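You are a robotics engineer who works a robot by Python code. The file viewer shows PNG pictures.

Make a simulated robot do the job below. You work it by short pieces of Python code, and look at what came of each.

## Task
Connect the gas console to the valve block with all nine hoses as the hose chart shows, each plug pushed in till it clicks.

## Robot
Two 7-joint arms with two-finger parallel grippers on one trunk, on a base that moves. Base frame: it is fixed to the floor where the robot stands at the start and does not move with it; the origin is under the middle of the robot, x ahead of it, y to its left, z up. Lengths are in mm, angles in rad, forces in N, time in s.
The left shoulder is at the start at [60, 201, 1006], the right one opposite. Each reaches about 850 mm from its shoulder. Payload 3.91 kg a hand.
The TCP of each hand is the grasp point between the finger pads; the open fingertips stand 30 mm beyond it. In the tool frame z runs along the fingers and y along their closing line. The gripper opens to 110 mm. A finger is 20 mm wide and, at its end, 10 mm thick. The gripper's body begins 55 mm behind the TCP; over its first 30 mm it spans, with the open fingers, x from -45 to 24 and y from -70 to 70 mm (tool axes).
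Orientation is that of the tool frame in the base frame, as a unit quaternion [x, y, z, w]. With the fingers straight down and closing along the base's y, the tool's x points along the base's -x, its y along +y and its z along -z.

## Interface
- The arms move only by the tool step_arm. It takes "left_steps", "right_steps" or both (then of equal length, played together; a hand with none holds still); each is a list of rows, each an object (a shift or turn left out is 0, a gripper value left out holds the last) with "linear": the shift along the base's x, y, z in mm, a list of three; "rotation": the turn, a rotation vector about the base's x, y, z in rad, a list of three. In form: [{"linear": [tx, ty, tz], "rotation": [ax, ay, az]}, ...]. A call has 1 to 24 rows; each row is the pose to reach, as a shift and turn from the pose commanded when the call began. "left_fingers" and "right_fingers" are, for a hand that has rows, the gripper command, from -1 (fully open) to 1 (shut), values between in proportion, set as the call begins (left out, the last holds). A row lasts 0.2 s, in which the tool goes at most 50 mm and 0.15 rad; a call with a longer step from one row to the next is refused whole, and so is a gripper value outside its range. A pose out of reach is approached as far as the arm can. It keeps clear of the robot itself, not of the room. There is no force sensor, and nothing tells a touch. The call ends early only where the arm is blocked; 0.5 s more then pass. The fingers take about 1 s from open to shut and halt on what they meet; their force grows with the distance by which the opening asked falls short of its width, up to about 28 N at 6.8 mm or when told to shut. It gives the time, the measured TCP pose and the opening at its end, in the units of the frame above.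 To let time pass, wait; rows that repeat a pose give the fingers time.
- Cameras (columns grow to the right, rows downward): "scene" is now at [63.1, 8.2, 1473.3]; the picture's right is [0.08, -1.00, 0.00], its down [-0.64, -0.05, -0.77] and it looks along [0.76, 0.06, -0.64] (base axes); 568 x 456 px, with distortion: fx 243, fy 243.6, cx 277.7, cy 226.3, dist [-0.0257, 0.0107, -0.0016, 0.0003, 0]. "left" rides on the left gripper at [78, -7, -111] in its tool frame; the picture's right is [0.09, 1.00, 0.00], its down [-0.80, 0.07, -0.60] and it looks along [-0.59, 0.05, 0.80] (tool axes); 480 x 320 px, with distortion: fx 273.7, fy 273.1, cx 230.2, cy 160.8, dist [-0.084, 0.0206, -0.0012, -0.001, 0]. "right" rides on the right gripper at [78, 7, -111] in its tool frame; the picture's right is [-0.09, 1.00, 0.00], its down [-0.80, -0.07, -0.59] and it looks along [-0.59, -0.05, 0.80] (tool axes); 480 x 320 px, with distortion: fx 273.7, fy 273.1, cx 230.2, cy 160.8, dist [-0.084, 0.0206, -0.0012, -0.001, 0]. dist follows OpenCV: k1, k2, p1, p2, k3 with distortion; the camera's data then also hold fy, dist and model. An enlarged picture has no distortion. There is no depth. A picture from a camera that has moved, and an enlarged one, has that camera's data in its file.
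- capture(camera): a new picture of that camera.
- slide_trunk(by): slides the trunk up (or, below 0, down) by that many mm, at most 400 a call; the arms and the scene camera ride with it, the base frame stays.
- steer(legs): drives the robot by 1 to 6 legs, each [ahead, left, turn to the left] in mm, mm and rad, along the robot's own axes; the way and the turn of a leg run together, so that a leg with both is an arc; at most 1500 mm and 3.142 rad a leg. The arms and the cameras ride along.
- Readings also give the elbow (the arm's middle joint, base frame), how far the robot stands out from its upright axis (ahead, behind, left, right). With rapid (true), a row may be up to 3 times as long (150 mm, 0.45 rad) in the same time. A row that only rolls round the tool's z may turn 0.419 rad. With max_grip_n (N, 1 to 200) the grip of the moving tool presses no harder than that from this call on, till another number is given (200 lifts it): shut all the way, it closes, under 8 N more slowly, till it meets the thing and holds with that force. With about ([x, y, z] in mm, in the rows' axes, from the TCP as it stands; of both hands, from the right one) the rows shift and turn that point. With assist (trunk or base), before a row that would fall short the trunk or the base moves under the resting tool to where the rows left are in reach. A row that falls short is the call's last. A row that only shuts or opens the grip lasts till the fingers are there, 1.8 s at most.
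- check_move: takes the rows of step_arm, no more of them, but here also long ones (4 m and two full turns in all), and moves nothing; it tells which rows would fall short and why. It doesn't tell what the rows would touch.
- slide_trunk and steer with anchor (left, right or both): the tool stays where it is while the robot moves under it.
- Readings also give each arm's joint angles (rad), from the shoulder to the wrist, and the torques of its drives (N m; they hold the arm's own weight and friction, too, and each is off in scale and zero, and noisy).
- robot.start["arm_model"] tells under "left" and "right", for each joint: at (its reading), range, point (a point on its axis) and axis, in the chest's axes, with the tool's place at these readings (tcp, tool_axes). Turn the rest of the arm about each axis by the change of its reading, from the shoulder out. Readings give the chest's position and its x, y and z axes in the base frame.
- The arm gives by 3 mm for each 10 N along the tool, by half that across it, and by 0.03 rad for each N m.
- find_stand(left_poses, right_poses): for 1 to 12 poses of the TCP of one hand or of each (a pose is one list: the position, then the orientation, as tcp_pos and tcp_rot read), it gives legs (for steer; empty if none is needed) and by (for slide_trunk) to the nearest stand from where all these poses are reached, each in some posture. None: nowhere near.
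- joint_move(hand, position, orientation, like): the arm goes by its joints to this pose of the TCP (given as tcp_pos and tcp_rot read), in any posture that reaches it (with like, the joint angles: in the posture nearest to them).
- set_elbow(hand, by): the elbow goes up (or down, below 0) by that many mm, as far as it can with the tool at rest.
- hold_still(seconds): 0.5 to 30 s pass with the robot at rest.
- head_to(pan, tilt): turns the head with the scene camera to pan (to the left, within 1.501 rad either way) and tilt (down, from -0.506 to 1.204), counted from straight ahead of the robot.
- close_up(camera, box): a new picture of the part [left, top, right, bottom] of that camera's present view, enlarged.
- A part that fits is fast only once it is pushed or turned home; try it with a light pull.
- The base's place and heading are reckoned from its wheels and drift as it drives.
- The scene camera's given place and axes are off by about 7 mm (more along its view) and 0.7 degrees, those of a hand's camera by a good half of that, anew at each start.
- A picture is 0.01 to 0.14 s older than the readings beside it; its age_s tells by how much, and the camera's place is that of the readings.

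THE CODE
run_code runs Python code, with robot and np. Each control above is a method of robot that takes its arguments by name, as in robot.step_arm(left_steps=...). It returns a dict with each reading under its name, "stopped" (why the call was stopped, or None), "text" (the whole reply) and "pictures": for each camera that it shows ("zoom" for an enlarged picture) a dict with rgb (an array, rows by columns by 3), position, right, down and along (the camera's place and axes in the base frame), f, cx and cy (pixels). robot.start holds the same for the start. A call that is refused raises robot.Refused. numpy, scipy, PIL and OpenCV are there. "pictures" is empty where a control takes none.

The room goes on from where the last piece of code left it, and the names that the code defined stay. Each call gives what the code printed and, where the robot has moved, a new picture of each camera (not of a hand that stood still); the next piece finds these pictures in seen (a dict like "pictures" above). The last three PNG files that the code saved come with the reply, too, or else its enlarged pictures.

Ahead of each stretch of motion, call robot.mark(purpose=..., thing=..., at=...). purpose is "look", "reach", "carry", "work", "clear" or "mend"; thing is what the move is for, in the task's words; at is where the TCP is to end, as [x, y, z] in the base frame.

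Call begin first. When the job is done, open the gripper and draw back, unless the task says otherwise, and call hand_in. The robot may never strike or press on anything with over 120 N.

Request:
begin()

```text
The code runs in /workdir/runs/start0.
clock: 0.0
left_tcp_pos: [420.9, 374.0, 999.0]
left_tcp_rot: [0.0, 1.0, 0.0, -0.001]
left_grip_width: 110.0
left_joint angles: [0.23, 0.211, -0.03, 1.634, -0.354, 1.225, -0.148]
left_joint torques: [-2.79, -8.67, 2.29, -5.91, 0.13, -0.07, 0.05]
left_elbow: [127.5, 327.2, 1309.3]
right_tcp_pos: [367.9, -84.9, 999.9]
right_tcp_rot: [0.001, 1.0, 0.0, -0.001]
right_grip_width: 109.9
right_joint angles: [-0.489, 0.291, 0.047, 1.881, -0.34, 1.175, 0.7]
right_joint torques: [-4.16, -5.49, 1.59, -6.86, 0.12, 0.04, -0.05]
right_elbow: [145.5, -270.0, 1323.4]
trunk travel left (down, up): [-450.0, 140.0]
robot x, y, heading: [-0.8, 2.2, -0.002]
stands out: [466.0, 287.0, 444.0, 340.0]
chest position: [1.4, -0.0, 1006.8]
chest axes: [[1.0, 0.0, -0.0015], [0.0, 1.0, -0.0006], [0.0015, 0.0006, 1.0]]
head pan, tilt: [0.08, 0.698]
at 0 s; pictures: scene, right, left
```

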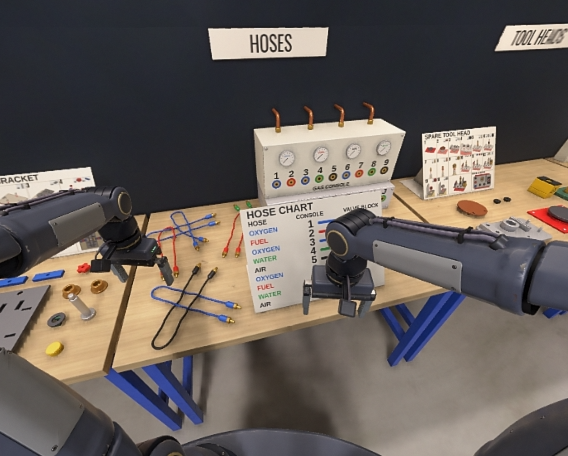

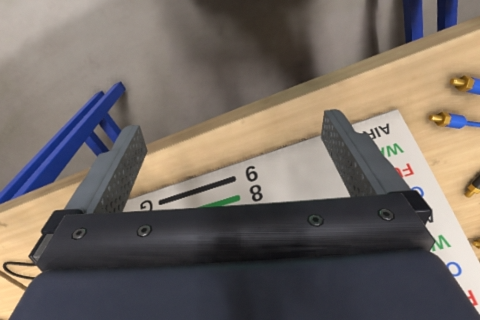

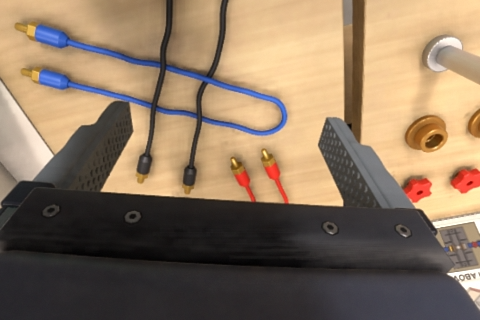

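```python
from PIL import Image
import cv2, json
print(robot.start.keys())
print(robot.start['arm_model'])
print({k:v for k,v in robot.start['pictures']['scene'].items() if k!='rgb'})
def save(p,name):
    Image.fromarray(p['rgb']).save(name)
r=robot.close_up(camera='scene',box=[230,90,420,240]); save(r['pictures']['zoom'],'z1.png'); print(r['text'])
r=robot.close_up(camera='scene',box=[230,180,420,330]); save(r['pictures']['zoom'],'z2.png')
r=robot.close_up(camera='scene',box=[110,190,290,360]); save(r['pictures']['zoom'],'z3.png')
print({k:v for k,v in r['pictures']['zoom'].items() if k!='rgb'}, r['pictures']['zoom']['rgb'].shape)
```

```text
dict_keys(['stopped', 'text', 'clock', 'left_tcp_pos', 'left_tcp_rot', 'left_grip_width', 'left_joint angles', 'left_joint torques', 'left_elbow', 'right_tcp_pos', 'right_tcp_rot', 'right_grip_width', 'right_joint angles', 'right_joint torques', 'right_elbow', 'trunk travel left (down, up)', 'robot x, y, heading', 'stands out', 'chest position', 'chest axes', 'head pan, tilt', 'pictures', 'arm_model'])
{'left': {'at': [0.23021, 0.21031, -0.02897, 1.6345, -0.3536, 1.22435, -0.14923], 'range': [[-2.25147, 2.25147], [-1.46608, 2.05949], [-2.56563, 2.56563], [0.03491, 2.6529], [-2.86234, 2.86234], [-2.00713, 2.00713], [-3.00197, 3.00197]], 'point': [[58.8, 145.7, -150.8], [58.5, 200.8, 0.4], [79.0, 239.3, 92.0], [126.8, 329.1, 305.6], [219.7, 343.1, 271.9], [417.2, 372.8, 200.2], [417.4, 372.9, 130.2]], 'axis': [[-0.0014, 0.3424, 0.9396], [-0.2277, 0.9148, -0.3337], [-0.202, -0.3796, -0.9029], [-0.2552, 0.9104, -0.3257], [-0.9308, -0.1401, 0.3376], [-0.1487, 0.9889, 0.0003], [-0.002, -0.0006, 1.0]], 'slides': [False, False, False, False, False, False, False], 'tcp': [417.6, 373.0, -4.8], 'tool_axes': [[-1.0, -0.0001, -0.002], [-0.0001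, 1.0, 0.0006], [0.002, 0.0006, -1.0]]}, 'right': {'at': [-0.48799, 0.29182, 0.0473, 1.88181, -0.34051, 1.17373, 0.69953], 'range': [[-2.25147, 2.25147], [-1.46608, 2.05949], [-2.56563, 2.56563], [0.03491, 2.6529], [-2.86234, 2.86234], [-2.00713, 2.00713], [-3.00197, 3.00197]], 'point': [[58.8, -146.7, -151.0], [58.5, -202.0, 0.2], [84.2, -222.5, 96.1], [143.9, -270.4, 320.0], [214.5, -211.0, 281.6], [364.3, -85.0, 199.9], [364.4, -84.9, 129.9]], 'axis': [[0.0014, 0.3434, -0.9392], [-0.4693, 0.8296, 0.3027], [0.2527, -0.2023, 0.9462], [-0.5087, 0.8041, 0.3078], [0.7062, 0.5942, -0.385], [-0.644, 0.7651, -0.0005], [0.0018, 0.0008, -1.0]], 'slides': [False, False, False, False, False, False, False], 'tcp': [364.7, -84.8, -5.1], 'tool_axes': [[-1.0, -0.0001, -0.0018], [-0.0001, 1.0, 0.0008], [0.0018, 0.0008, -1.0]]}}
{'position': array([  63.1,    8.2, 1473.3]), 'right': array([ 8.080e-02, -9.967e-01,  5.000e-04]), 'down': array([-0.6419, -0.0524, -0.765 ]), 'along': array([ 0.7625,  0.0616, -0.644 ]), 'f': 243.0, 'cx': 277.7, 'cy': 226.3, 'fy': 243.6, 'dist': array([-0.0257,  0.0107, -0.0016,  0.0003,  0.    ]), 'model': 'radial', 'age_s': 0.029}
2.96 times; it has an f, cx and cy of its own
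{'position': array([  63.1,    8.2, 1473.3]), 'right': array([ 8.080e-02, -9.967e-01,  5.000e-04]), 'down': array([-0.6419, -0.0524, -0.765 ]), 'along': array([ 0.7625,  0.0616, -0.644 ]), 'f': 639.3, 'cx': 491.9, 'cy': 95.7, 'age_s': 0.029} (453, 568, 3)
at 0 s; pictures: z1.png, z2.png, z3.png
```

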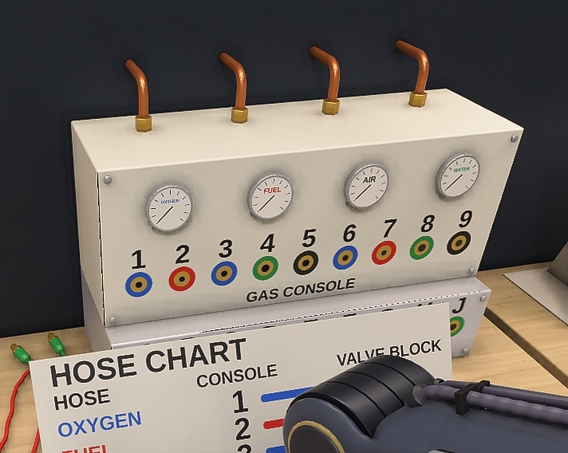

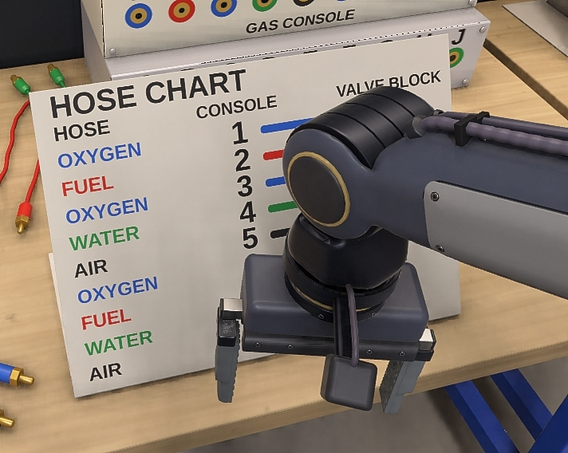

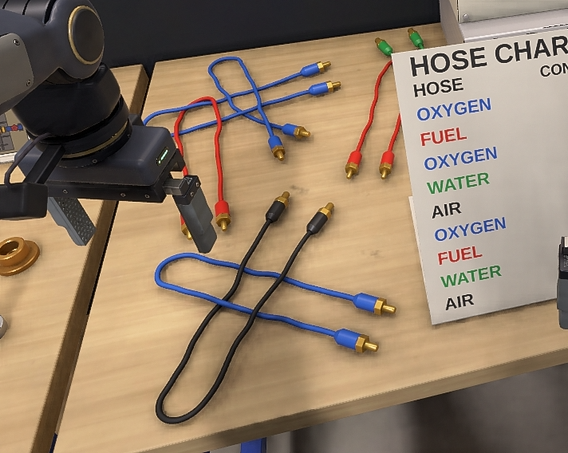

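```python
from scipy.spatial.transform import Rotation as R
def ray(p,u,v):
    fx=p['f']; fy=p.get('fy',fx)
    if 'dist' in p and p['dist'] is not None:
        K=np.array([[fx,0,p['cx']],[0,fy,p['cy']],[0,0,1.]])
        x,y=cv2.undistortPointsIter(np.array([[[u,v]]],float),K,np.array(p['dist'],float),None,None,(3,50,1e-9))[0,0]
    else:
        x=(u-p['cx'])/fx; y=(v-p['cy'])/fy
    d=np.array(p['right'])*x+np.array(p['down'])*y+np.array(p['along'])
    return np.array(p['position'],float),d/np.linalg.norm(d)
def onz(p,u,v,z):
    o,d=ray(p,u,v); return o+d*(z-o[2])/d[2]
def onplane(p,u,v,p0,n):
    o,d=ray(p,u,v); return o+d*np.dot(np.array(p0)-o,n)/np.dot(d,n)
def proj(p,X):
    X=np.atleast_2d(np.array(X,float))-np.array(p['position'])
    c=np.stack([X@np.array(p['right']),X@np.array(p['down']),X@np.array(p['along'])],1)
    x=c[:,0]/c[:,2]; y=c[:,1]/c[:,2]
    if 'dist' in p and p['dist'] is not None:
        k1,k2,p1,p2,k3=p['dist']; r2=x*x+y*y; f=1+k1*r2+k2*r2*r2+k3*r2**3
        x,y=x*f+2*p1*x*y+p2*(r2+2*x*x), y*f+p1*(r2+2*y*y)+2*p2*x*y
    return np.stack([p['f']*x+p['cx'],p.get('fy',p['f'])*y+p['cy']],1).squeeze()
def tri(obs):
    A=np.zeros((3,3)); b=np.zeros(3); rs=[]
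    for p,u,v in obs:
        o,d=ray(p,u,v); M=np.eye(3)-np.outer(d,d); A+=M; b+=M@o; rs.append((o,M))
    X=np.linalg.solve(A,b)
    return X,[float(np.linalg.norm(M@(X-o))) for o,M in rs]
np.set_printoptions(precision=2,suppress=True,linewidth=160)
S0=robot.start['pictures']
def up(p,name,s=2,box=None):
    im=Image.fromarray(p['rgb'])
    if box: im=im.crop(box)
    im.resize((int(im.width*s),int(im.height*s)),Image.LANCZOS).save(name)
up(S0['scene'],'a.png',2.5)
# blue plug tips in the left-hand and scene pictures
print(tri([(S0['left'],18,27),(S0['scene'],239.7,306.8)]))
print(tri([(S0['left'],22,71),(S0['scene'],233.5,321)]))
print(tri([(S0['left'],22,71),(S0['scene'],239.7,306.8)]))
print(tri([(S0['left'],18,27),(S0['scene'],233.5,321)]))
print(tri([(S0['left'],18,27),(S0['right'],433,118)]))
print(tri([(S0['left'],22,71),(S0['right'],433,118)]))
print(tri([(S0['left'],18,27),(S0['right'],452,81)]))
r=robot.close_up(camera='scene',box=[370,130,568,290]); save(r['pictures']['zoom'],'z1.png')
r=robot.close_up(camera='scene',box=[140,190,260,290]); save(r['pictures']['zoom'],'z2.png')
```

```text
(array([421.71, 155.74, 835.29]), [20.59240322731063, 20.592403227310694])
(array([427.37, 160.98, 826.03]), [21.091859711904004, 21.09185971190403])
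(array([448.93, 152.52, 827.68]), [0.09630220198053782, 0.09630220198032595])
(array([404.51, 161.72, 825.06]), [0.22859173938198502, 0.22859173938193741])
(array([427.95, 152.27, 828.02]), [24.171692320024167, 24.171692320023926])
(array([451.24, 152.47, 829.23]), [2.6467939720330036, 2.646793972033072])
(array([407.08, 161.62, 826.32]), [2.5989165193273505, 2.5989165193274544])
at 0 s; pictures: a.png, z1.png, z2.png
```

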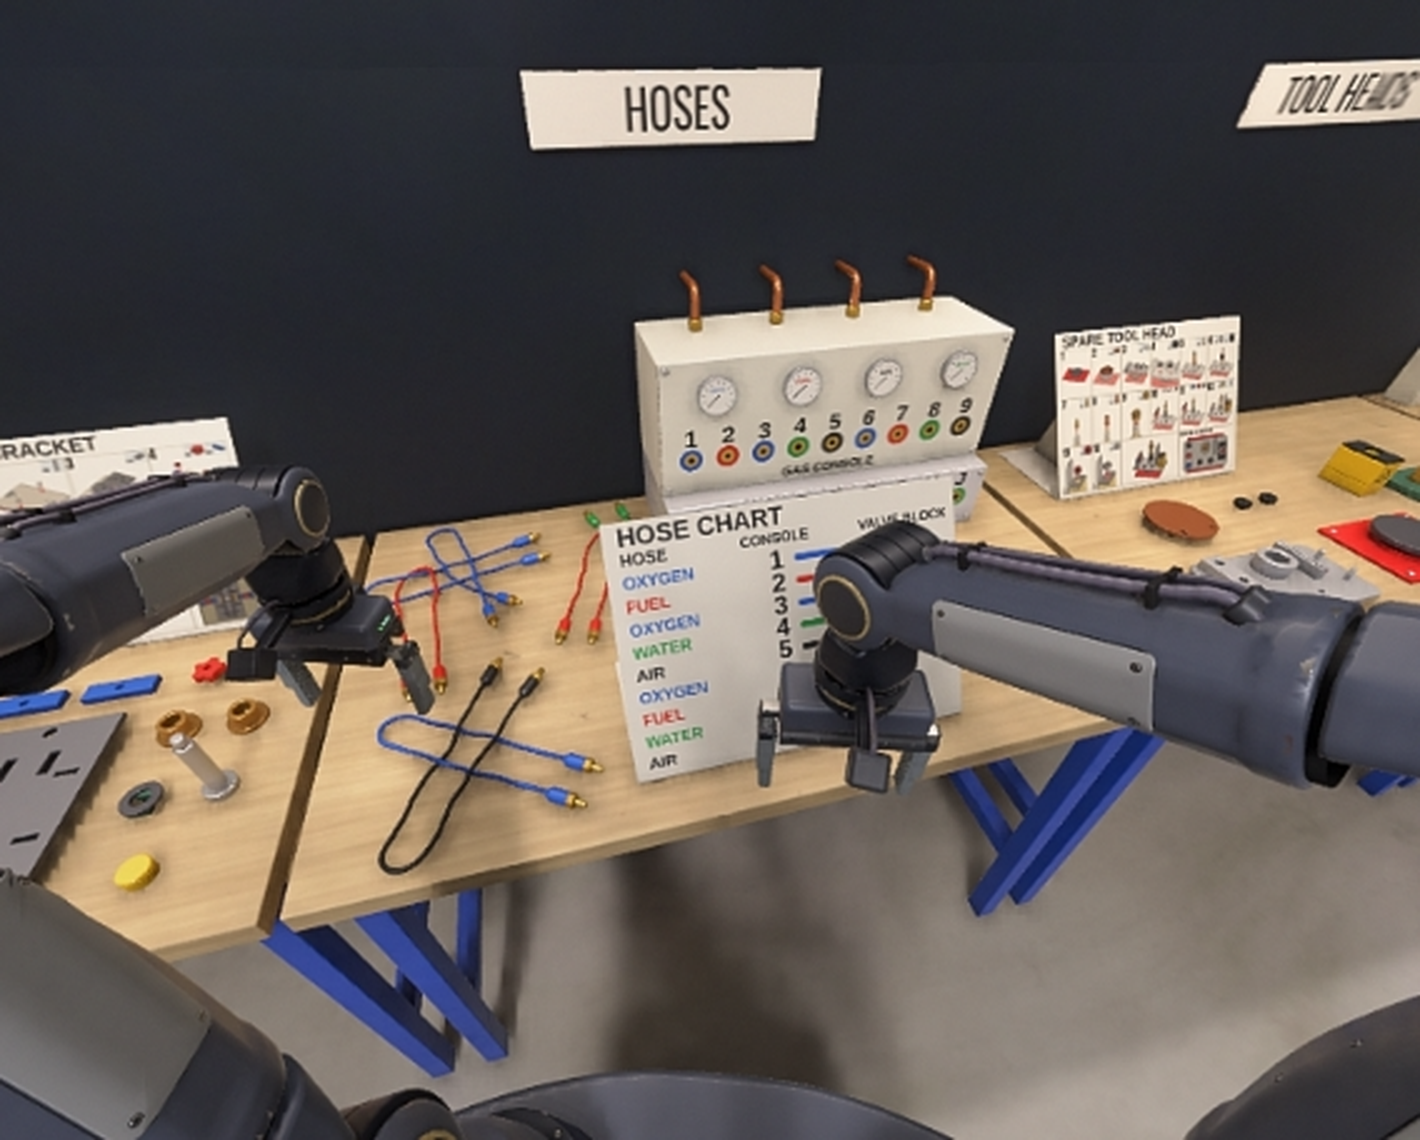

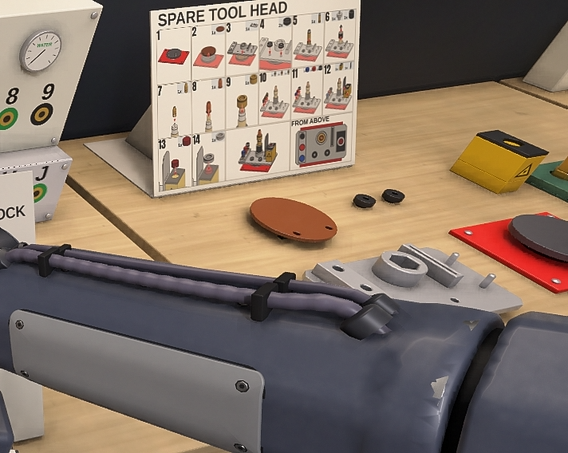

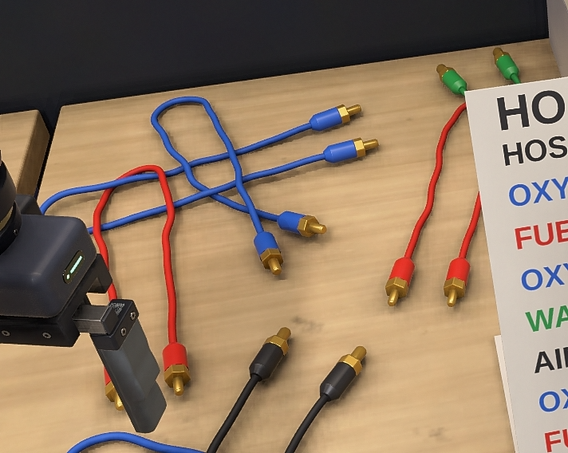

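```python
sc=S0['scene']
def T(u,v,z=818): return onz(sc,u/2.5,v/2.5,z)
for n,(u,v) in dict(frontleft=(280,918),frontright=(1150,728),backleft=(375,533),back2=(640,500),seam1=(990,485),seam2=(1070,558),chartBL=(638,783),chartBR=(962,712),chartbaseBackL=(617,662),blockFR=(968,520)).items(): print(n,T(u,v))
a=T(280,918); b=T(1000,760); print(np.degrees(np.arctan2(*(b-a)[[1,0]])))
a=T(375,533); b=T(640,500); print(np.degrees(np.arctan2(*(b-a)[[1,0]])))
a=T(280,918); b=T(375,533); print(np.degrees(np.arctan2(*(b-a)[[1,0]])))
a=T(638,783); b=T(962,712); print(np.degrees(np.arctan2(*(b-a)[[1,0]])))
for z in (900,950,1000,1020,1050): print(z,T(600,524,z),T(952,477,z))
for z in (1000,1050,1100,1150): print(z,T(655,364,z),T(1015,329,z),T(635,323,z))
```

```text
frontleft [259.48 440.12 818.  ]
frontright [ 563.72 -538.37  818.  ]
backleft [882.45 651.04 818.  ]
back2 [1025.5   190.61  818.  ]
seam1 [1135.7  -498.42  818.  ]
seam2 [ 910.9  -569.33  818.  ]
chartBL [437.58 104.93 818.  ]
chartBR [ 571.33 -302.55  818.  ]
chartbaseBackL [620.2  162.57 818.  ]
blockFR [1010.09 -422.69  818.  ]
-72.53133581393102
-72.74063940560043
18.705199861351904
-71.82886818953084
900 [832.45 221.31 900.  ] [1022.69 -374.6   900.  ]
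950 [765.35 202.72 950.  ] [ 939.   -341.21  950.  ]
1000 [ 698.25  184.14 1000.  ] [ 855.31 -307.83 1000.  ]
1020 [ 671.42  176.7  1020.  ] [ 821.84 -294.47 1020.  ]
1050 [ 631.16  165.55 1050.  ] [ 771.62 -274.44 1050.  ]
1000 [1239.61  182.25 1000.  ] [1514.15 -607.19 1000.  ] [1476.88  260.   1000.  ]
1050 [1115.33  163.86 1050.  ] [1360.86 -542.18 1050.  ] [1327.52  233.4  1050.  ]
1100 [ 991.04  145.48 1100.  ] [1207.57 -477.17 1100.  ] [1178.17  206.8  1100.  ]
1150 [ 866.75  127.09 1150.  ] [1054.28 -412.16 1150.  ] [1028.82  180.2  1150.  ]
at 0 s; pictures: none, as the robot has not moved
```

```python
ST={}
def upd(r):
    for k,v in r.items():
        if k not in('pictures','text'): ST[k]=v
    return r
upd(robot.start)
robot.mark(purpose='look',thing='hose chart',at=[360,-380,1140])
n=8
rows=[{'linear':list(np.array([-8,-295,0])*(0.5-0.5*np.cos(np.pi*(i+1)/10)))} for i in range(10)]
r=upd(robot.step_arm(right_steps=rows)); print(r['stopped'])
P1=robot.capture(camera='scene')['pictures']['scene']
r=robot.close_up(camera='scene',box=[235,180,400,320]); save(r['pictures']['zoom'],'z1.png'); Z1=r['pictures']['zoom']
r=upd(robot.slide_trunk(by=140)); print(r['text'])
```

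```text
None
clock: 5.4
left_tcp_pos: [421.5, 373.5, 1139.1]
left_tcp_rot: [0.0, 1.0, 0.0, -0.001]
left_grip_width: 110.0
left_joint angles: [0.223, 0.209, -0.033, 1.63, -0.351, 1.23, -0.15]
left_joint torques: [-3.15, -9.09, 2.22, -6.18, 0.17, -0.04, 0.03]
left_elbow: [129.8, 328.5, 1447.2]
right_tcp_pos: [359.2, -378.0, 1138.0]
right_tcp_rot: [0.001, 1.0, 0.0, -0.001]
right_grip_width: 109.9
right_joint angles: [-0.005, 0.04, -0.332, 1.819, -0.344, 1.19, -0.211]
right_joint torques: [-3.43, -4.98, 1.98, -7.13, -0.02, 0.13, 0.01]
right_elbow: [75.5, -319.2, 1462.1]
trunk travel left (down, up): [-590.0, 0.0]
robot x, y, heading: [-0.8, 2.2, -0.002]
stands out: [466.0, 287.0, 443.0, 448.0]
chest position: [2.1, -0.2, 1143.5]
chest axes: [[1.0, 0.0, -0.0013], [0.0, 1.0, 0.0], [0.0013, 0.0, 1.0]]
head pan, tilt: [0.08, 0.698]
at 5 s; pictures: scene, right, left, z1.png
```

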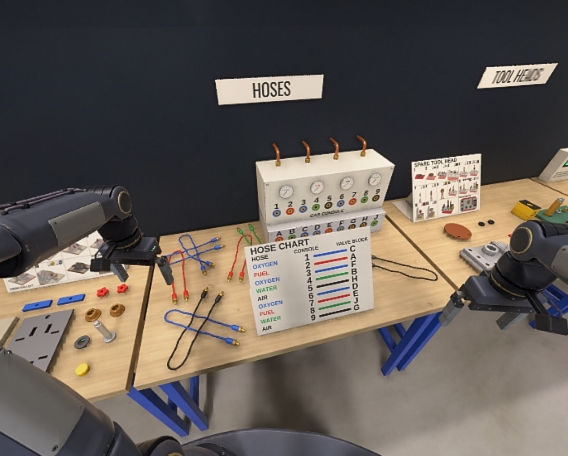

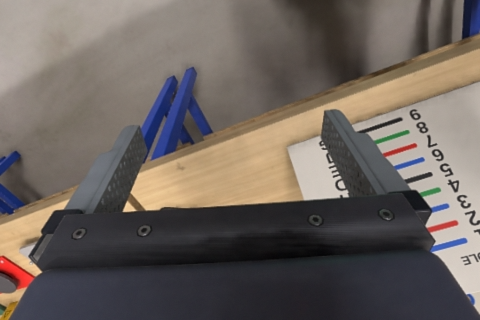

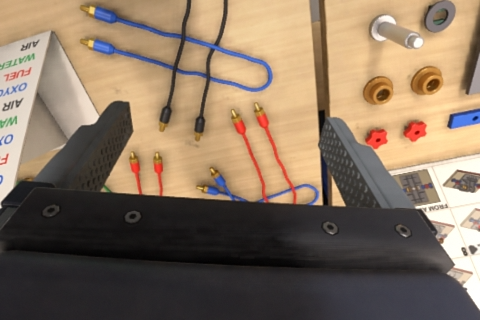

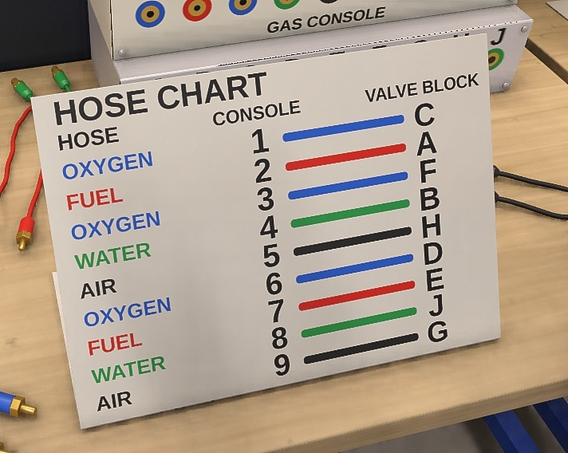

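```python
P2=seen['scene']; L2=seen['left']; R2=seen['right']
def zoom(box,name,cam='scene'):
    r=robot.close_up(camera=cam,box=box); p=r['pictures']['zoom']; save(p,name); return p
Z2=zoom([250,135,400,255],'z1.png')
Z3=zoom([340,210,470,315],'z2.png')
Z4=zoom([150,215,290,380],'z3.png')
```

```text
at 5 s; pictures: z1.png, z2.png, z3.png
```

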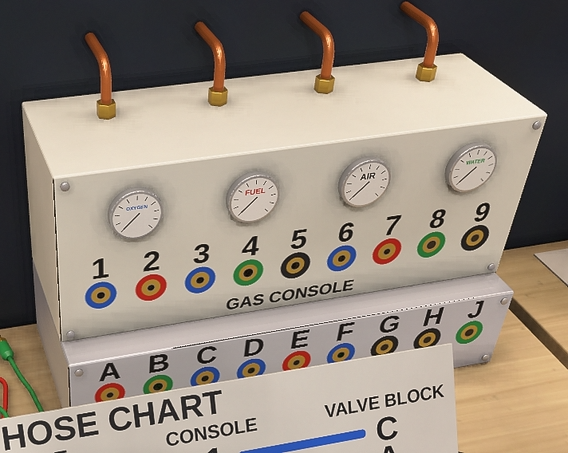

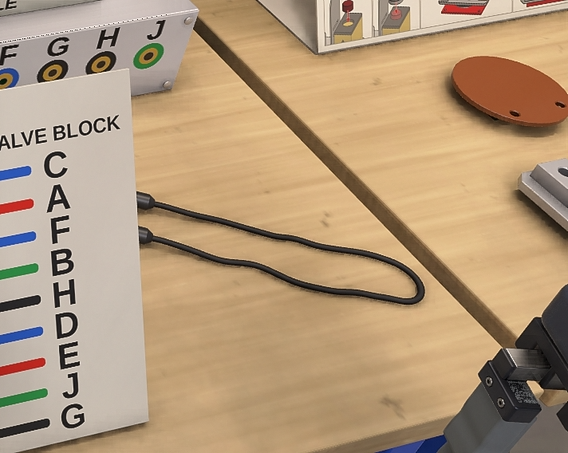

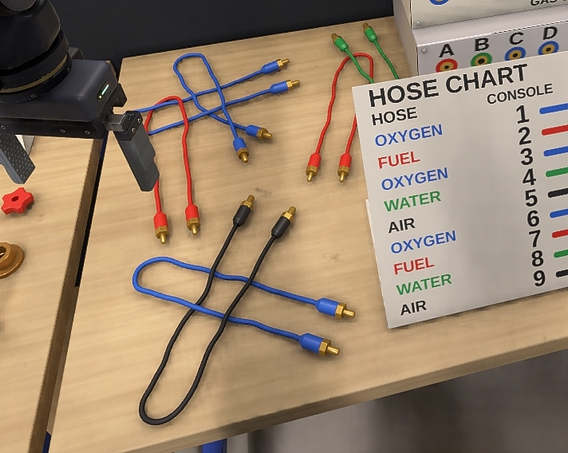

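```python
th=np.radians(17.7)
def uv(X): 
    X=np.array(X,float); c,s=np.cos(th),np.sin(th)
    return np.array([X[0]*c+X[1]*s,-X[0]*s+X[1]*c,X[2]])
def xy(U):
    c,s=np.cos(th),np.sin(th); return np.array([U[0]*c-U[1]*s,U[0]*s+U[1]*c,U[2]],float)
Z5=zoom([235,220,390,345],'z1.png')
for n,o in dict(chartTL=[(Z1,31,97),(Z4,351,87)],chartTR=[(Z1,486,33),(Z3,130,68)],chartBL=[(Z1,81,429),(Z4,389,327)],chartBR=[(Z1,501,338),(Z3,149,422)],baseBL=[(Z1,52,272),(Z4,365,200)],
   s1=[(Z1,150,13),(Z2,100,295)],J=[(Z1,494,58),(Z2,468,332)],blkBR=[(Z1,517,91),(Z2,490,364)],screw=[(Z1,124,52),(Z2,70,335)],redtip=[(Z1,21,248),(Z4,342,182)]).items():
    X,e=tri(o); print(n,uv(X),np.round(e,1))
eu=xy([1,0,0])
for u0 in (840,860,880):
  print(u0)
  for n,(a,b) in dict(s1=(100,295),s9=(474,238),TL=(53,177),TR=(547,116),A=(109,394),J=(468,332),BR=(490,364),blkTL=(67,364),blkTR=(513,292),conBL=(61,343)).items(): print('  ',n,uv(onplane(Z2,a,b,eu*u0,eu)))
```

```text
chartTL [ 590.54  -30.33 1092.35] [0.2 0.2]
chartTR [ 596.95 -451.32 1090.62] [1.2 1.2]
chartBL [445.84 -33.52 823.26] [0.7 0.7]
chartBR [ 441.31 -450.78  835.38] [0.7 0.7]
baseBL [619.98 -30.61 842.76] [0.1 0.1]
s1 [ 846.49 -188.78 1004.96] [0.1 0.1]
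J [ 801.92 -640.    903.83] [1.3 1.3]
blkBR [ 786.87 -677.59  856.04] [3.5 3.5]
screw [ 837.9  -153.59  961.45] [1.2 1.2]
redtip [639.8   -2.85 865.78] [0.4 0.4]
840
   s1 [ 840.   -187.37 1009.97]
   s9 [ 840.   -636.3  1016.85]
   TL [ 840.   -140.91 1161.68]
   TR [ 840.   -679.98 1166.23]
   A [ 840.   -197.92  859.88]
   J [ 840.   -670.52  868.33]
   BR [ 840.   -721.28  803.64]
   blkTL [ 840.   -148.21  917.61]
   blkTR [ 840.   -716.83  924.4 ]
   conBL [ 840.   -142.22  950.22]
860
   s1 [ 860.   -191.88  994.52]
   s9 [ 860.   -652.35 1001.57]
   TL [ 860.   -144.22 1150.13]
   TR [ 860.   -697.16 1154.79]
   A [ 860.   -202.7   840.57]
   J [ 860.   -687.45  849.23]
   BR [ 860.   -739.51  782.89]
   blkTL [ 860.   -151.71  899.78]
   blkTR [ 860.   -734.95  906.75]
   conBL [ 860.   -145.57  933.23]
880
   s1 [ 880.   -196.39  979.07]
   s9 [ 880.   -668.41  986.3 ]
   TL [ 880.   -147.53 1138.58]
   TR [ 880.   -714.34 1143.36]
   A [ 880.   -207.48  821.26]
   J [ 880.   -704.39  830.14]
   BR [ 880.   -757.75  762.13]
   blkTL [ 880.   -155.21  881.96]
   blkTR [ 880.   -753.08  889.1 ]
   conBL [ 880.   -148.91  916.24]
at 5 s; pictures: z1.png
```

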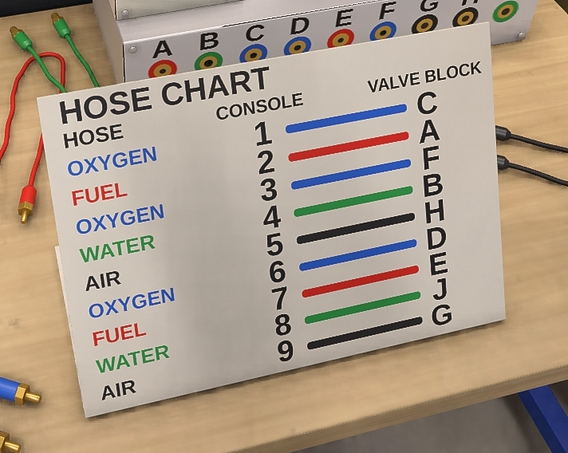

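```python
up(P2,'a.png',4,(100,330,460,456))
up(R2,'b.png',2)
for n,(u,v) in dict(f1=(440,1075),f2=(495,1058),f3=(975,915),f4=(1020,902)).items(): print(n,uv(T(u,v,0)))
for z in (300,900,1000,1100): print(z,onz(sc,290,429.5,z),onz(P2,290,429.5,z+137))
print(onz(P2,300,429,1000))
```

```text
f1 [410.97 404.43   0.  ]
f2 [414.35 302.6    0.  ]
f3 [ 433.91 -748.04   -0.  ]
f4 [ 434.43 -864.22    0.  ]
300 [264.45 -22.56 300.  ] [264.68 -22.79 437.  ]
900 [161.48  -6.83 900.  ] [ 161.63   -7.36 1037.  ]
1000 [ 144.32   -4.21 1000.  ] [ 144.46   -4.78 1137.  ]
1100 [ 127.16   -1.59 1100.  ] [ 127.28   -2.21 1237.  ]
[ 170.35  -27.98 1000.  ]
at 5 s; pictures: a.png, b.png
```

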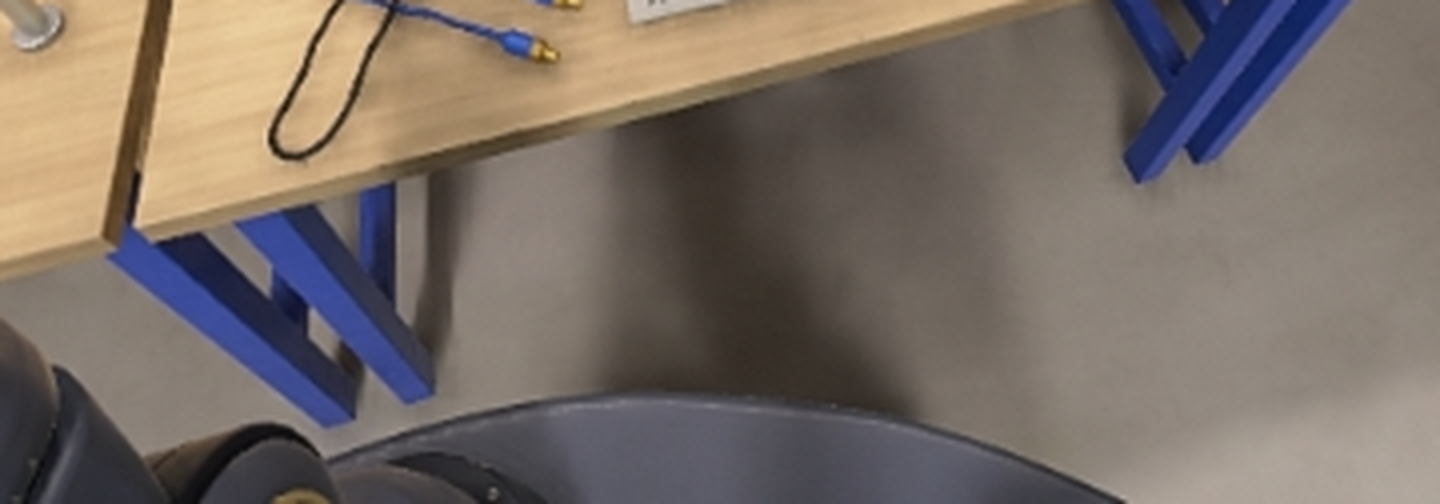

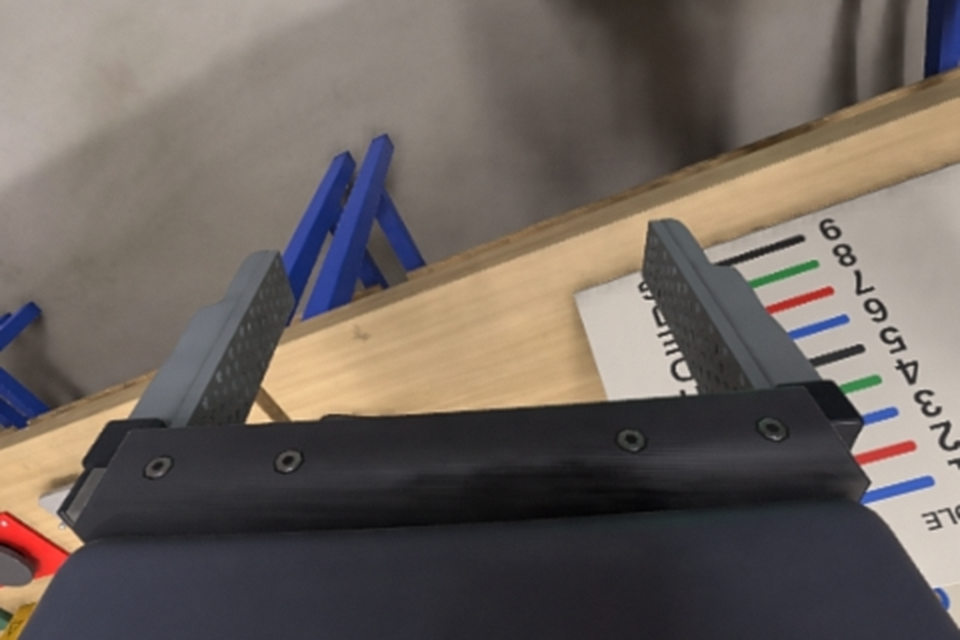

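```python
AM=robot.start['arm_model']
def rod(a,t):
    K=np.array([[0,-a[2],a[1]],[a[2],0,-a[0]],[-a[1],a[0],0]]); return np.eye(3)+np.sin(t)*K+(1-np.cos(t))*K@K
MOD={}
for h in AM:
    m=AM[h]; MOD[h]=dict(at=np.array(m['at']),rng=np.array(m['range']),pt=np.array(m['point']),ax=np.array([np.array(a)/np.linalg.norm(a) for a in m['axis']]),tcp=np.array(m['tcp']),Rt=R.from_matrix(np.array(m['tool_axes']).T).as_matrix())
def fk(h,q):
    m=MOD[h]; Rm=np.eye(3); t=np.zeros(3); P=[];A=[]
    for i in range(7):
        P.append(Rm@m['pt'][i]+t); A.append(Rm@m['ax'][i])
        Ri=rod(m['ax'][i],q[i]-m['at'][i]); ti=m['pt'][i]-Ri@m['pt'][i]
        t=Rm@ti+t; Rm=Rm@Ri
    return Rm@m['tcp']+t,Rm@m['Rt'],np.array(P),np.array(A)
def chest(st=None):
    st=st or ST
    return np.array(st['chest position']),np.array(st['chest axes']).T
for h in ('left','right'):
    p,Rm,P,A=fk(h,ST[h+'_joint angles']); c,Rc=chest(); print(Rc@p+c,ST[h+'_tcp_pos'],Rc@P[3]+c,ST[h+'_elbow'])
    print(np.linalg.norm(P[3]-P[1]),np.linalg.norm(P[5]-P[3]))
from PIL import ImageDraw
def boxedges(lo,hi):
    import itertools
    C=np.array(list(itertools.product(*zip(lo,hi))),float); E=[]
    for i in range(8):
        for j in range(i+1,8):
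            if bin(i^j).count('1')==1: E.append((C[i],C[j]))
    return E
def overlay(p,h,st,name,s=3,box=None):
    im=Image.fromarray(p['rgb']).resize((p['rgb'].shape[1]*s,p['rgb'].shape[0]*s),Image.LANCZOS); d=ImageDraw.Draw(im)
    tp=np.array(st[h+'_tcp_pos']); Rt=R.from_quat(st[h+'_tcp_rot']).as_matrix()
    def ln(a,b,col): d.line([tuple((proj(p,a)+.5)*s),tuple((proj(p,b)+.5)*s)],fill=col)
    for a,b in boxedges([-45,-70,-85],[24,70,-55])+boxedges([-10,55,-10],[10,65,30])+boxedges([-10,-65,-10],[10,-55,30]): ln(tp+Rt@a,tp+Rt@b,'yellow')
    for z,r_ in((-110,45),(-140,45)):
        c=[tp+Rt@np.array([r_*np.cos(t),r_*np.sin(t),z]) for t in np.linspace(0,6.283,25)]
        for a,b in zip(c,c[1:]): ln(a,b,'cyan')
    _,_,P,A=fk(h,st[h+'_joint angles']); c,Rc=chest(st); P=P@Rc.T+c
    for X in [P[5],P[5]*.66+P[3]*.34,P[5]*.33+P[3]*.67,P[3]]:
        o=X-p['position']; o/=np.linalg.norm(o); e1=np.cross(o,[0,0,1]); e1/=np.linalg.norm(e1); e2=np.cross(o,e1)
        cc=[X+50*(e1*np.cos(t)+e2*np.sin(t)) for t in np.linspace(0,6.283,25)]
        for a,b in zip(cc,cc[1:]): ln(a,b,'red')
    if box: im=im.crop([b*s for b in box])
    im.save(name)
overlay(sc,'right',robot.start,'a.png',4,(280,190,568,340))
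Z6=zoom([155,220,235,285],'z1.png')
Z7=zoom([155,280,255,375],'z2.png')
```

```text
[ 420.3   371.95 1140.36] [421.5, 373.5, 1139.1] [ 128.99  328.38 1449.22] [129.8, 328.5, 1447.2]
338.0426304464093 312.01123376213815
[ 357.29 -379.15 1139.9 ] [359.2, -378.0, 1138.0] [  74.03 -318.09 1460.85] [75.5, -319.2, 1462.1]
337.9996443624323 312.0469996958677
at 5 s; pictures: a.png, z1.png, z2.png
```

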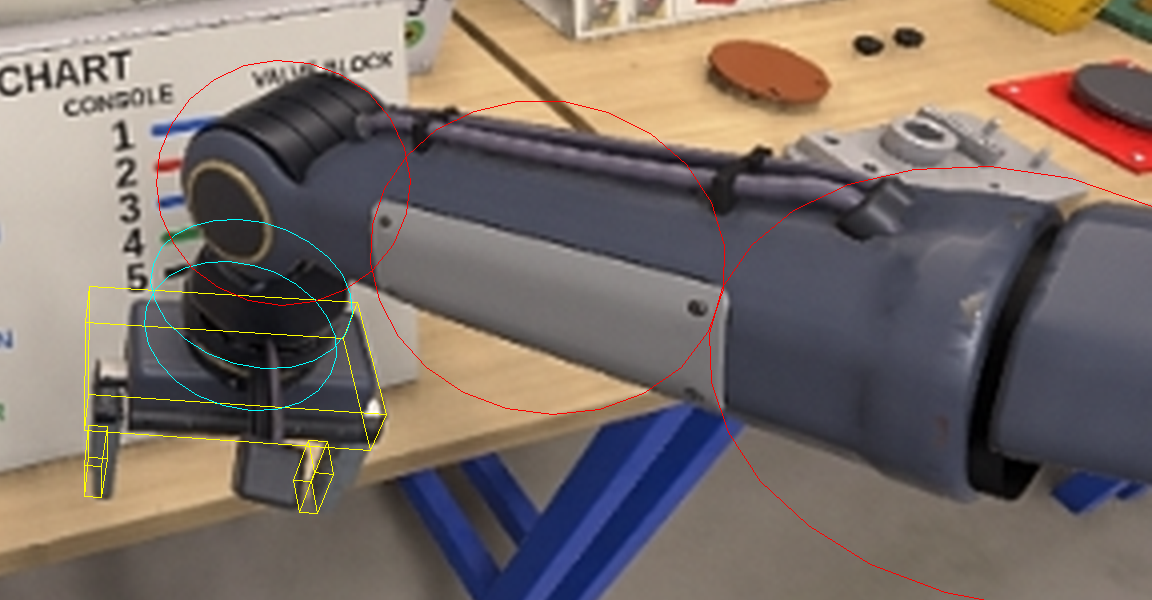

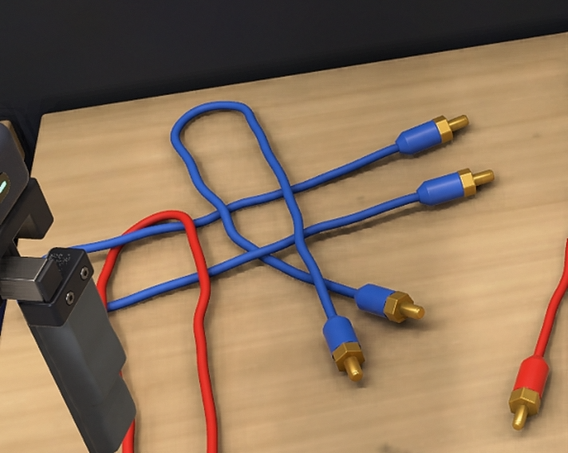

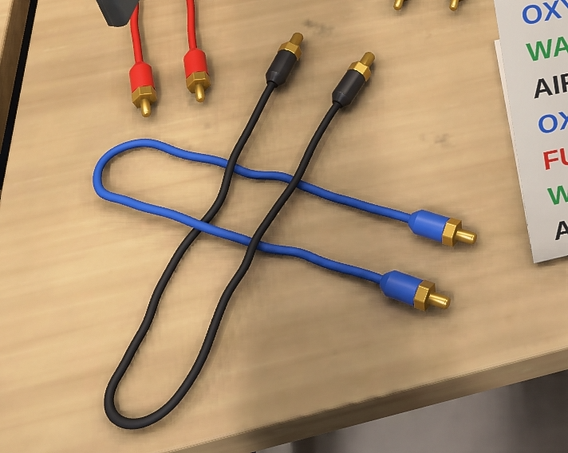

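```python
def pl(p,rear,tip,z=827):
    a=uv(onz(p,*rear,z)); b=uv(onz(p,*tip,z)); d=b-a
    return a,b,np.linalg.norm(d),np.degrees(np.arctan2(d[1],d[0]))
def plen(p,pts,z=822):
    X=np.array([onz(p,a,b,z) for a,b in pts]); return np.linalg.norm(np.diff(X,axis=0),axis=1).sum()
Z8=zoom([215,215,275,290],'z1.png')
for n,(p,a,b) in dict(bk1=(Z7,(273,84),(298,35)),bk2=(Z7,(337,103),(369,55)),bl1=(Z7,(410,221),(474,239)),bl2=(Z7,(380,281),(450,303)),r1=(Z7,(139,63),(146,114)),r2=(Z7,(194,50),(200,99)),
  bf1=(Z6,(398,147),(467,121)),bf2=(Z6,(417,196),(493,175)),bg1=(Z6,(356,296),(422,314)),bg2=(Z6,(334,319),(356,378)),r3=(Z4,(316,154),(309,181)),r4=(Z4,(347,154),(342,182)),g1=(Z4,(346,50),(334,34)),g2=(Z4,(376,41),(365,23))).items(): print(n,*pl(p,a,b))
print(plen(Z7,[(273,84),(235,155),(220,200),(180,250),(150,320),(110,400),(112,418),(135,425),(175,410),(205,350),(222,300),(245,265),(290,190),(337,103)]))
print(plen(Z7,[(410,221),(300,186),(240,172),(150,143),(110,152),(98,190),(160,212),(250,243),(300,253),(380,281)]))
print(uv(onz(Z3,154,203,827)),uv(onz(Z3,153,238,827)),uv(onz(Z3,422,290,822)))
print(plen(Z3,[(154,203),(290,238),(370,255),(415,275),(420,297),(400,302),(300,285),(250,263),(153,238)]))
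```

```text
bk1 [630.83 145.3  827.  ] [674.01 125.52 827.  ] 47.48924029292261 -24.619756707980706
bk2 [601.92  96.37 827.  ] [641.06  69.49 827.  ] 47.48064693756214 -34.482846096392066
bl1 [492.27  48.66 827.  ] [468.64   5.55 827.  ] 49.16232374172592 -118.72498312048197
bl2 [453.66  72.37 827.  ] [427.83  27.01 827.  ] 52.20061641924516 -119.6541735781608
r1 [675.36 250.86 827.  ] [625.6  241.17 827.  ] 50.69863303513853 -168.97421226533433
r2 [678.21 208.32 827.  ] [629.87 201.05 827.  ] 48.88286664954271 -171.4473088394216
bf1 [934.38 105.24 827.  ] [950.06  58.54 827.  ] 49.25430831603793 -71.44087377662296
bf2 [884.22  94.13 827.  ] [892.72  44.5  827.  ] 50.35033242763419 -80.2788817128209
bg1 [804.86 133.21 827.  ] [780.99  94.17 827.  ] 45.756146267315565 -121.43968318337264
bg2 [789.03 146.25 827.  ] [739.93 133.39 827.  ] 50.752985744249465 -165.3197746467858
r3 [730.41  29.69 827.  ] [682.5   43.71 827.  ] 49.92892153925657 163.68635961163278
r4 [719.82 -15.96 827.  ] [669.87  -2.82 827.  ] 51.64355359087785 165.25963371239467
g1 [955.92 -41.95 827.  ] [1004.98  -25.62  827.  ] 51.71104384700904 18.41821323654508
g2 [968.09 -97.82 827.  ] [1023.74  -85.48  827.  ] 56.999967087407256 12.509863322685401
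523.4625371487632
506.52622893221775
[ 666.97 -590.16  827.  ] [ 625.24 -564.74  827.  ] [ 513.69 -781.89  822.  ]
513.9569159977736
at 5 s; pictures: z1.png
```

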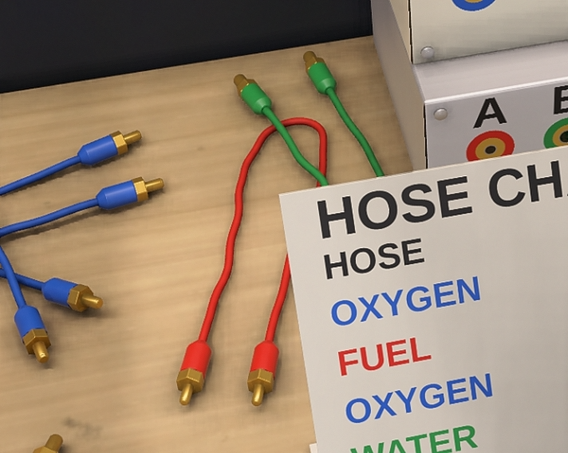

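```python
def toolR(d,al,ro=0):
    # d: plug direction; al: forward tilt; ro: roll about plug axis (+: hand leans to the plug's left)
    d=np.array(d,float); d/=np.linalg.norm(d); n=np.array([0,0,-1.]); n=n-d*(n@d); n/=np.linalg.norm(n)
    n=rod(d,-np.radians(ro))@n; a=np.radians(al)
    z=np.cos(a)*n+np.sin(a)*d; x=-np.cos(a)*d+np.sin(a)*n
    return np.stack([x,np.cross(z,x),z],1)
print(toolR([1,0,0],0,30))
def ik(h,p,Rt,q0,it=60,up=0.0,qref=None):
    q=np.array(q0,float); rng=MOD[h]['rng']
    for k in range(it):
        pp,Rr,P,A=fk(h,q); ep=p-pp; er=R.from_matrix(Rt@Rr.T).as_rotvec()
        e=np.r_[ep/300,er]; J=np.vstack([np.cross(A,pp-P).T/300,A.T])
        ne=np.linalg.norm(e)
        if ne>0.4: e=e*0.4/ne
        Ji=J.T@np.linalg.inv(J@J.T+1e-4*np.eye(6)); dq=Ji@e
        if up and k<it-10:
            g=np.zeros(7); g[:3]=np.cross(A[:3],P[3]-P[:3])[:,2]/300
            lim=np.clip(rng[:,0]+.2-q,0,None)-np.clip(q-rng[:,1]+.2,0,None)
            dq+=(np.eye(7)-Ji@J)@(up*g+lim)
        q=np.clip(q+dq,rng[:,0]+.01,rng[:,1]-.01)
        if not up and ne<1e-4: break
    pp,Rr,P,A=fk(h,q)
    return q,np.linalg.norm(p-pp)+300*np.linalg.norm(R.from_matrix(Rt@Rr.T).as_rotvec())
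def grid(lo,hi,n): return np.array(np.meshgrid(*[np.linspace(a,b,k) for a,b,k in zip(lo,hi,n)])).reshape(3,-1).T
def handpts(h,w=30):
    s=-7 if h=='left' else 7
    L=[np.c_[grid([-45,-70,-85],[24,70,-55],[4,7,2]),np.zeros(56)],np.c_[grid([-45,-58,-115],[30,58,-95],[4,6,2]),np.zeros(48)],
       [[0,0,-125,43],[0,0,-145,43],[0,0,-170,43],[0,0,-205,53],[78,s,-111,22],[88,s,-128,24],[55,s,-130,18]]]
    return np.vstack(L)
def armpts(h,q,C,Rc):
    pp,Rr,P,A=fk(h,q); H=handpts(h); X=H[:,:3]@Rr.T+pp; r_=list(H[:,3])
    F=[P[5]+(P[3]-P[5])*t for t in np.linspace(.1,1,10)]; U=[P[3]+(P[1]-P[3])*t for t in np.linspace(.1,1,6)]
    X=np.vstack([X,F,U]); r_+=[42,42,42,43,45,47,50,52,55,58]+[55]*6
    return X@Rc.T+C,np.array(r_)
def dbox(X,lo,hi):
    d=np.maximum(np.array(lo)-X,X-np.array(hi)); return np.linalg.norm(np.maximum(d,0),axis=1)+np.minimum(d.max(1),0)
def dseg2(Y,a,b):
    a=np.array(a,float);b=np.array(b,float); t=np.clip((Y-a)@(b-a)/((b-a)@(b-a)),0,1); return np.linalg.norm(Y-a-t[:,None]*(b-a),axis=1)
CH=dict(a=(443,818),b=(595,1092),c=(622,818),v0=-453,v1=-30)
def dchart(X):
    Y=X[:,[0,2]]; a,b,c=CH['a'],CH['b'],CH['c']
    d=np.minimum(np.minimum(dseg2(Y,a,b),dseg2(Y,b,c)),dseg2(Y,a,c))
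    def side(p,q_): return (q_[0]-p[0])*(Y[:,1]-p[1])-(q_[1]-p[1])*(Y[:,0]-p[0])
    ins=(side(a,b)<0)&(side(b,c)<0)&(Y[:,1]>818); d=np.where(ins,-d,d)
    dv=np.maximum(CH['v0']-X[:,1],X[:,1]-CH['v1'])
    return np.hypot(np.maximum(d,0),np.maximum(dv,0))+np.minimum(np.maximum(d,dv),0)
GEO=dict(ub=825,uc=845,zb=875,zc=1006,v1=-189,dv=-56.2,vl=-140,vr=-688)
def clear(X,r_):
    g=GEO
    return dict(chart=(dchart(X)-r_).min(),
      con=(np.minimum(np.minimum(dbox(X,[g['uc'],g['vr'],930],[1045,g['vl'],1162]),dbox(X,[g['ub'],g['vr']-4,818],[1045,g['vl']+4,932])),dbox(X,[g['uc']-14,g['vr']+50,g['zc']+55],[900,g['vl']-50,g['zc']+125]))-r_).min(),
      cplug=(dbox(X,[g['uc']-42,g['v1']+8*g['dv']-9,g['zc']-9],[900,g['v1']+9,g['zc']+9])-r_).min(),
      table=(X[:,2]-818-r_).min(), wall=(1040-X[:,0]-r_).min())
def Rz(a): return rod(np.array([0,0,1.]),a)
def test(h,G,d,al,ro,stand,zc=1143.5,q0=None,gz=25):
    Rt=toolR(d,al,ro); p=np.array(G)-gz*Rt[:,2]; C=np.array([stand[0],stand[1],zc]); Rc=Rz(np.radians(stand[2]))
    q,e=ik(h,Rc.T@(p-C),Rc.T@Rt,MOD[h]['at'] if q0 is None else q0,it=70,up=.3)
    X,r_=armpts(h,q,C,Rc); return q,e,clear(X,r_)
def fmt(c): return ' '.join(f'{k}={v:.0f}' for k,v in c.items())
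for h,col,sv in(('right',5,-300),('right',3,-250),('left',2,-400)):
  for al,ro in((25,0),(30,0),(35,0),(35,30),(35,45),(40,55)):
    ro=ro*(1 if h=='left' else -1)
    out=[]
    for du in(0,-25):
        q,e,c=test(h,[GEO['ub']-22+du,GEO['v1']+GEO['dv']*(col-1),GEO['zb']],[1,0,0],al,ro,(195,sv,0)); out.append(f'e={e:.0f} '+fmt(c))
    print(h,col,al,ro,' | '.join(out))
```

```text
[[-1.    0.    0.  ]
 [-0.    0.87 -0.5 ]
 [-0.   -0.5  -0.87]]
right 5 25 0 e=0 chart=28 con=35 cplug=7 table=119 wall=230 | e=0 chart=3 con=53 cplug=31 table=119 wall=255
right 5 30 0 e=0 chart=18 con=42 cplug=17 table=114 wall=238 | e=0 chart=-6 con=59 cplug=40 table=114 wall=263
right 5 35 0 e=0 chart=9 con=46 cplug=27 table=102 wall=246 | e=0 chart=-15 con=66 cplug=46 table=102 wall=271
right 5 35 -30 e=0 chart=9 con=31 cplug=12 table=67 wall=246 | e=0 chart=-16 con=56 cplug=35 table=67 wall=271
right 5 35 -45 e=0 chart=9 con=31 cplug=12 table=44 wall=246 | e=0 chart=-12 con=56 cplug=35 table=44 wall=271
right 5 40 -55 e=0 chart=2 con=39 cplug=21 table=26 wall=254 | e=0 chart=-18 con=64 cplug=44 table=26 wall=279
right 3 25 0 e=0 chart=28 con=35 cplug=7 table=119 wall=230 | e=0 chart=3 con=53 cplug=31 table=119 wall=255
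right 3 30 0 e=0 chart=18 con=42 cplug=17 table=114 wall=238 | e=0 chart=-6 con=59 cplug=40 table=114 wall=263
right 3 35 0 e=0 chart=5 con=46 cplug=27 table=102 wall=246 | e=0 chart=-15 con=66 cplug=46 table=102 wall=271
right 3 35 -30 e=0 chart=6 con=31 cplug=12 table=67 wall=246 | e=0 chart=-16 con=56 cplug=35 table=67 wall=271
right 3 35 -45 e=0 chart=-1 con=31 cplug=12 table=44 wall=246 | e=0 chart=-19 con=56 cplug=35 table=44 wall=271
right 3 40 -55 e=0 chart=-19 con=39 cplug=21 table=26 wall=254 | e=0 chart=-33 con=64 cplug=44 table=26 wall=279
left 2 25 0 e=0 chart=28 con=35 cplug=7 table=119 wall=230 | e=0 chart=3 con=53 cplug=31 table=119 wall=255
left 2 30 0 e=0 chart=18 con=42 cplug=17 table=114 wall=238 | e=0 chart=-6 con=59 cplug=40 table=114 wall=263
left 2 35 0 e=0 chart=10 con=46 cplug=27 table=102 wall=246 | e=0 chart=-15 con=66 cplug=46 table=102 wall=271
left 2 35 30 e=0 chart=-10 con=31 cplug=12 table=67 wall=246 | e=0 chart=-19 con=56 cplug=35 table=67 wall=271
left 2 35 45 e=0 chart=-24 con=31 cplug=12 table=44 wall=246 | e=0 chart=-48 con=56 cplug=35 table=44 wall=271
left 2 40 55 e=0 chart=-28 con=39 cplug=21 table=26 wall=254 | e=0 chart=-56 con=64 cplug=44 table=26 wall=279
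at 5 s; pictures: none, as the robot has not moved
```

```python
Za=zoom([0,20,170,220],'z1.png','left')
Zb=zoom([70,185,190,300],'z2.png')
Zc=zoom([430,215,568,345],'z3.png')
```

```text
at 5 s; pictures: z1.png, z2.png, z3.png
```

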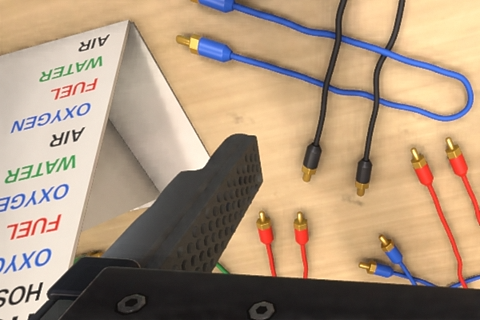

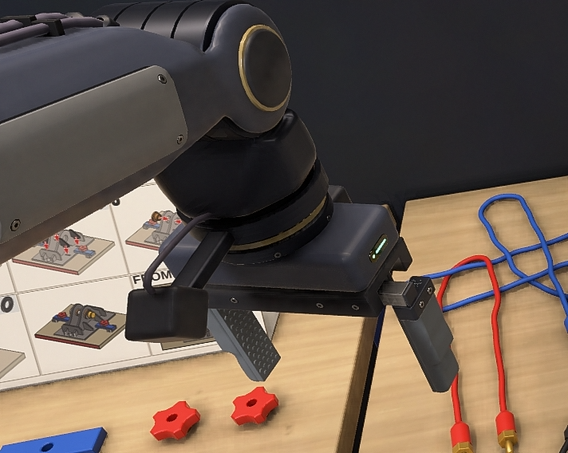

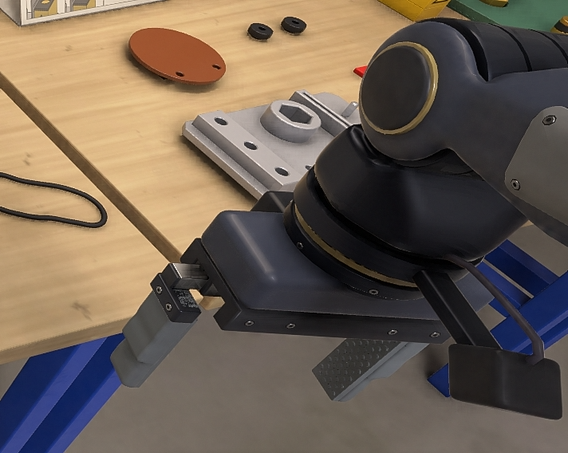

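```python
print('brass',uv(onz(Za,92,253,827)),'green',uv(onz(Za,222,269,822)))
print('base',uv(onz(Za,130,20,820)),uv(onz(Za,210,158,820)),uv(onz(Za,160,195,820)),uv(onz(Za,100,221,820)),uv(onz(Za,108,90,820)))
Zd=zoom([10,160,90,210],'z1.png','left')
```

```text
brass [ 692.61 -249.22  827.  ] green [761.15 -96.48 822.  ]
base [451.44 -29.63 820.  ] [600.64 -27.98 820.  ] [ 633.33 -113.4   820.  ] [ 651.87 -211.45  820.  ] [505.42 -92.78 820.  ]
at 5 s; pictures: z1.png
```

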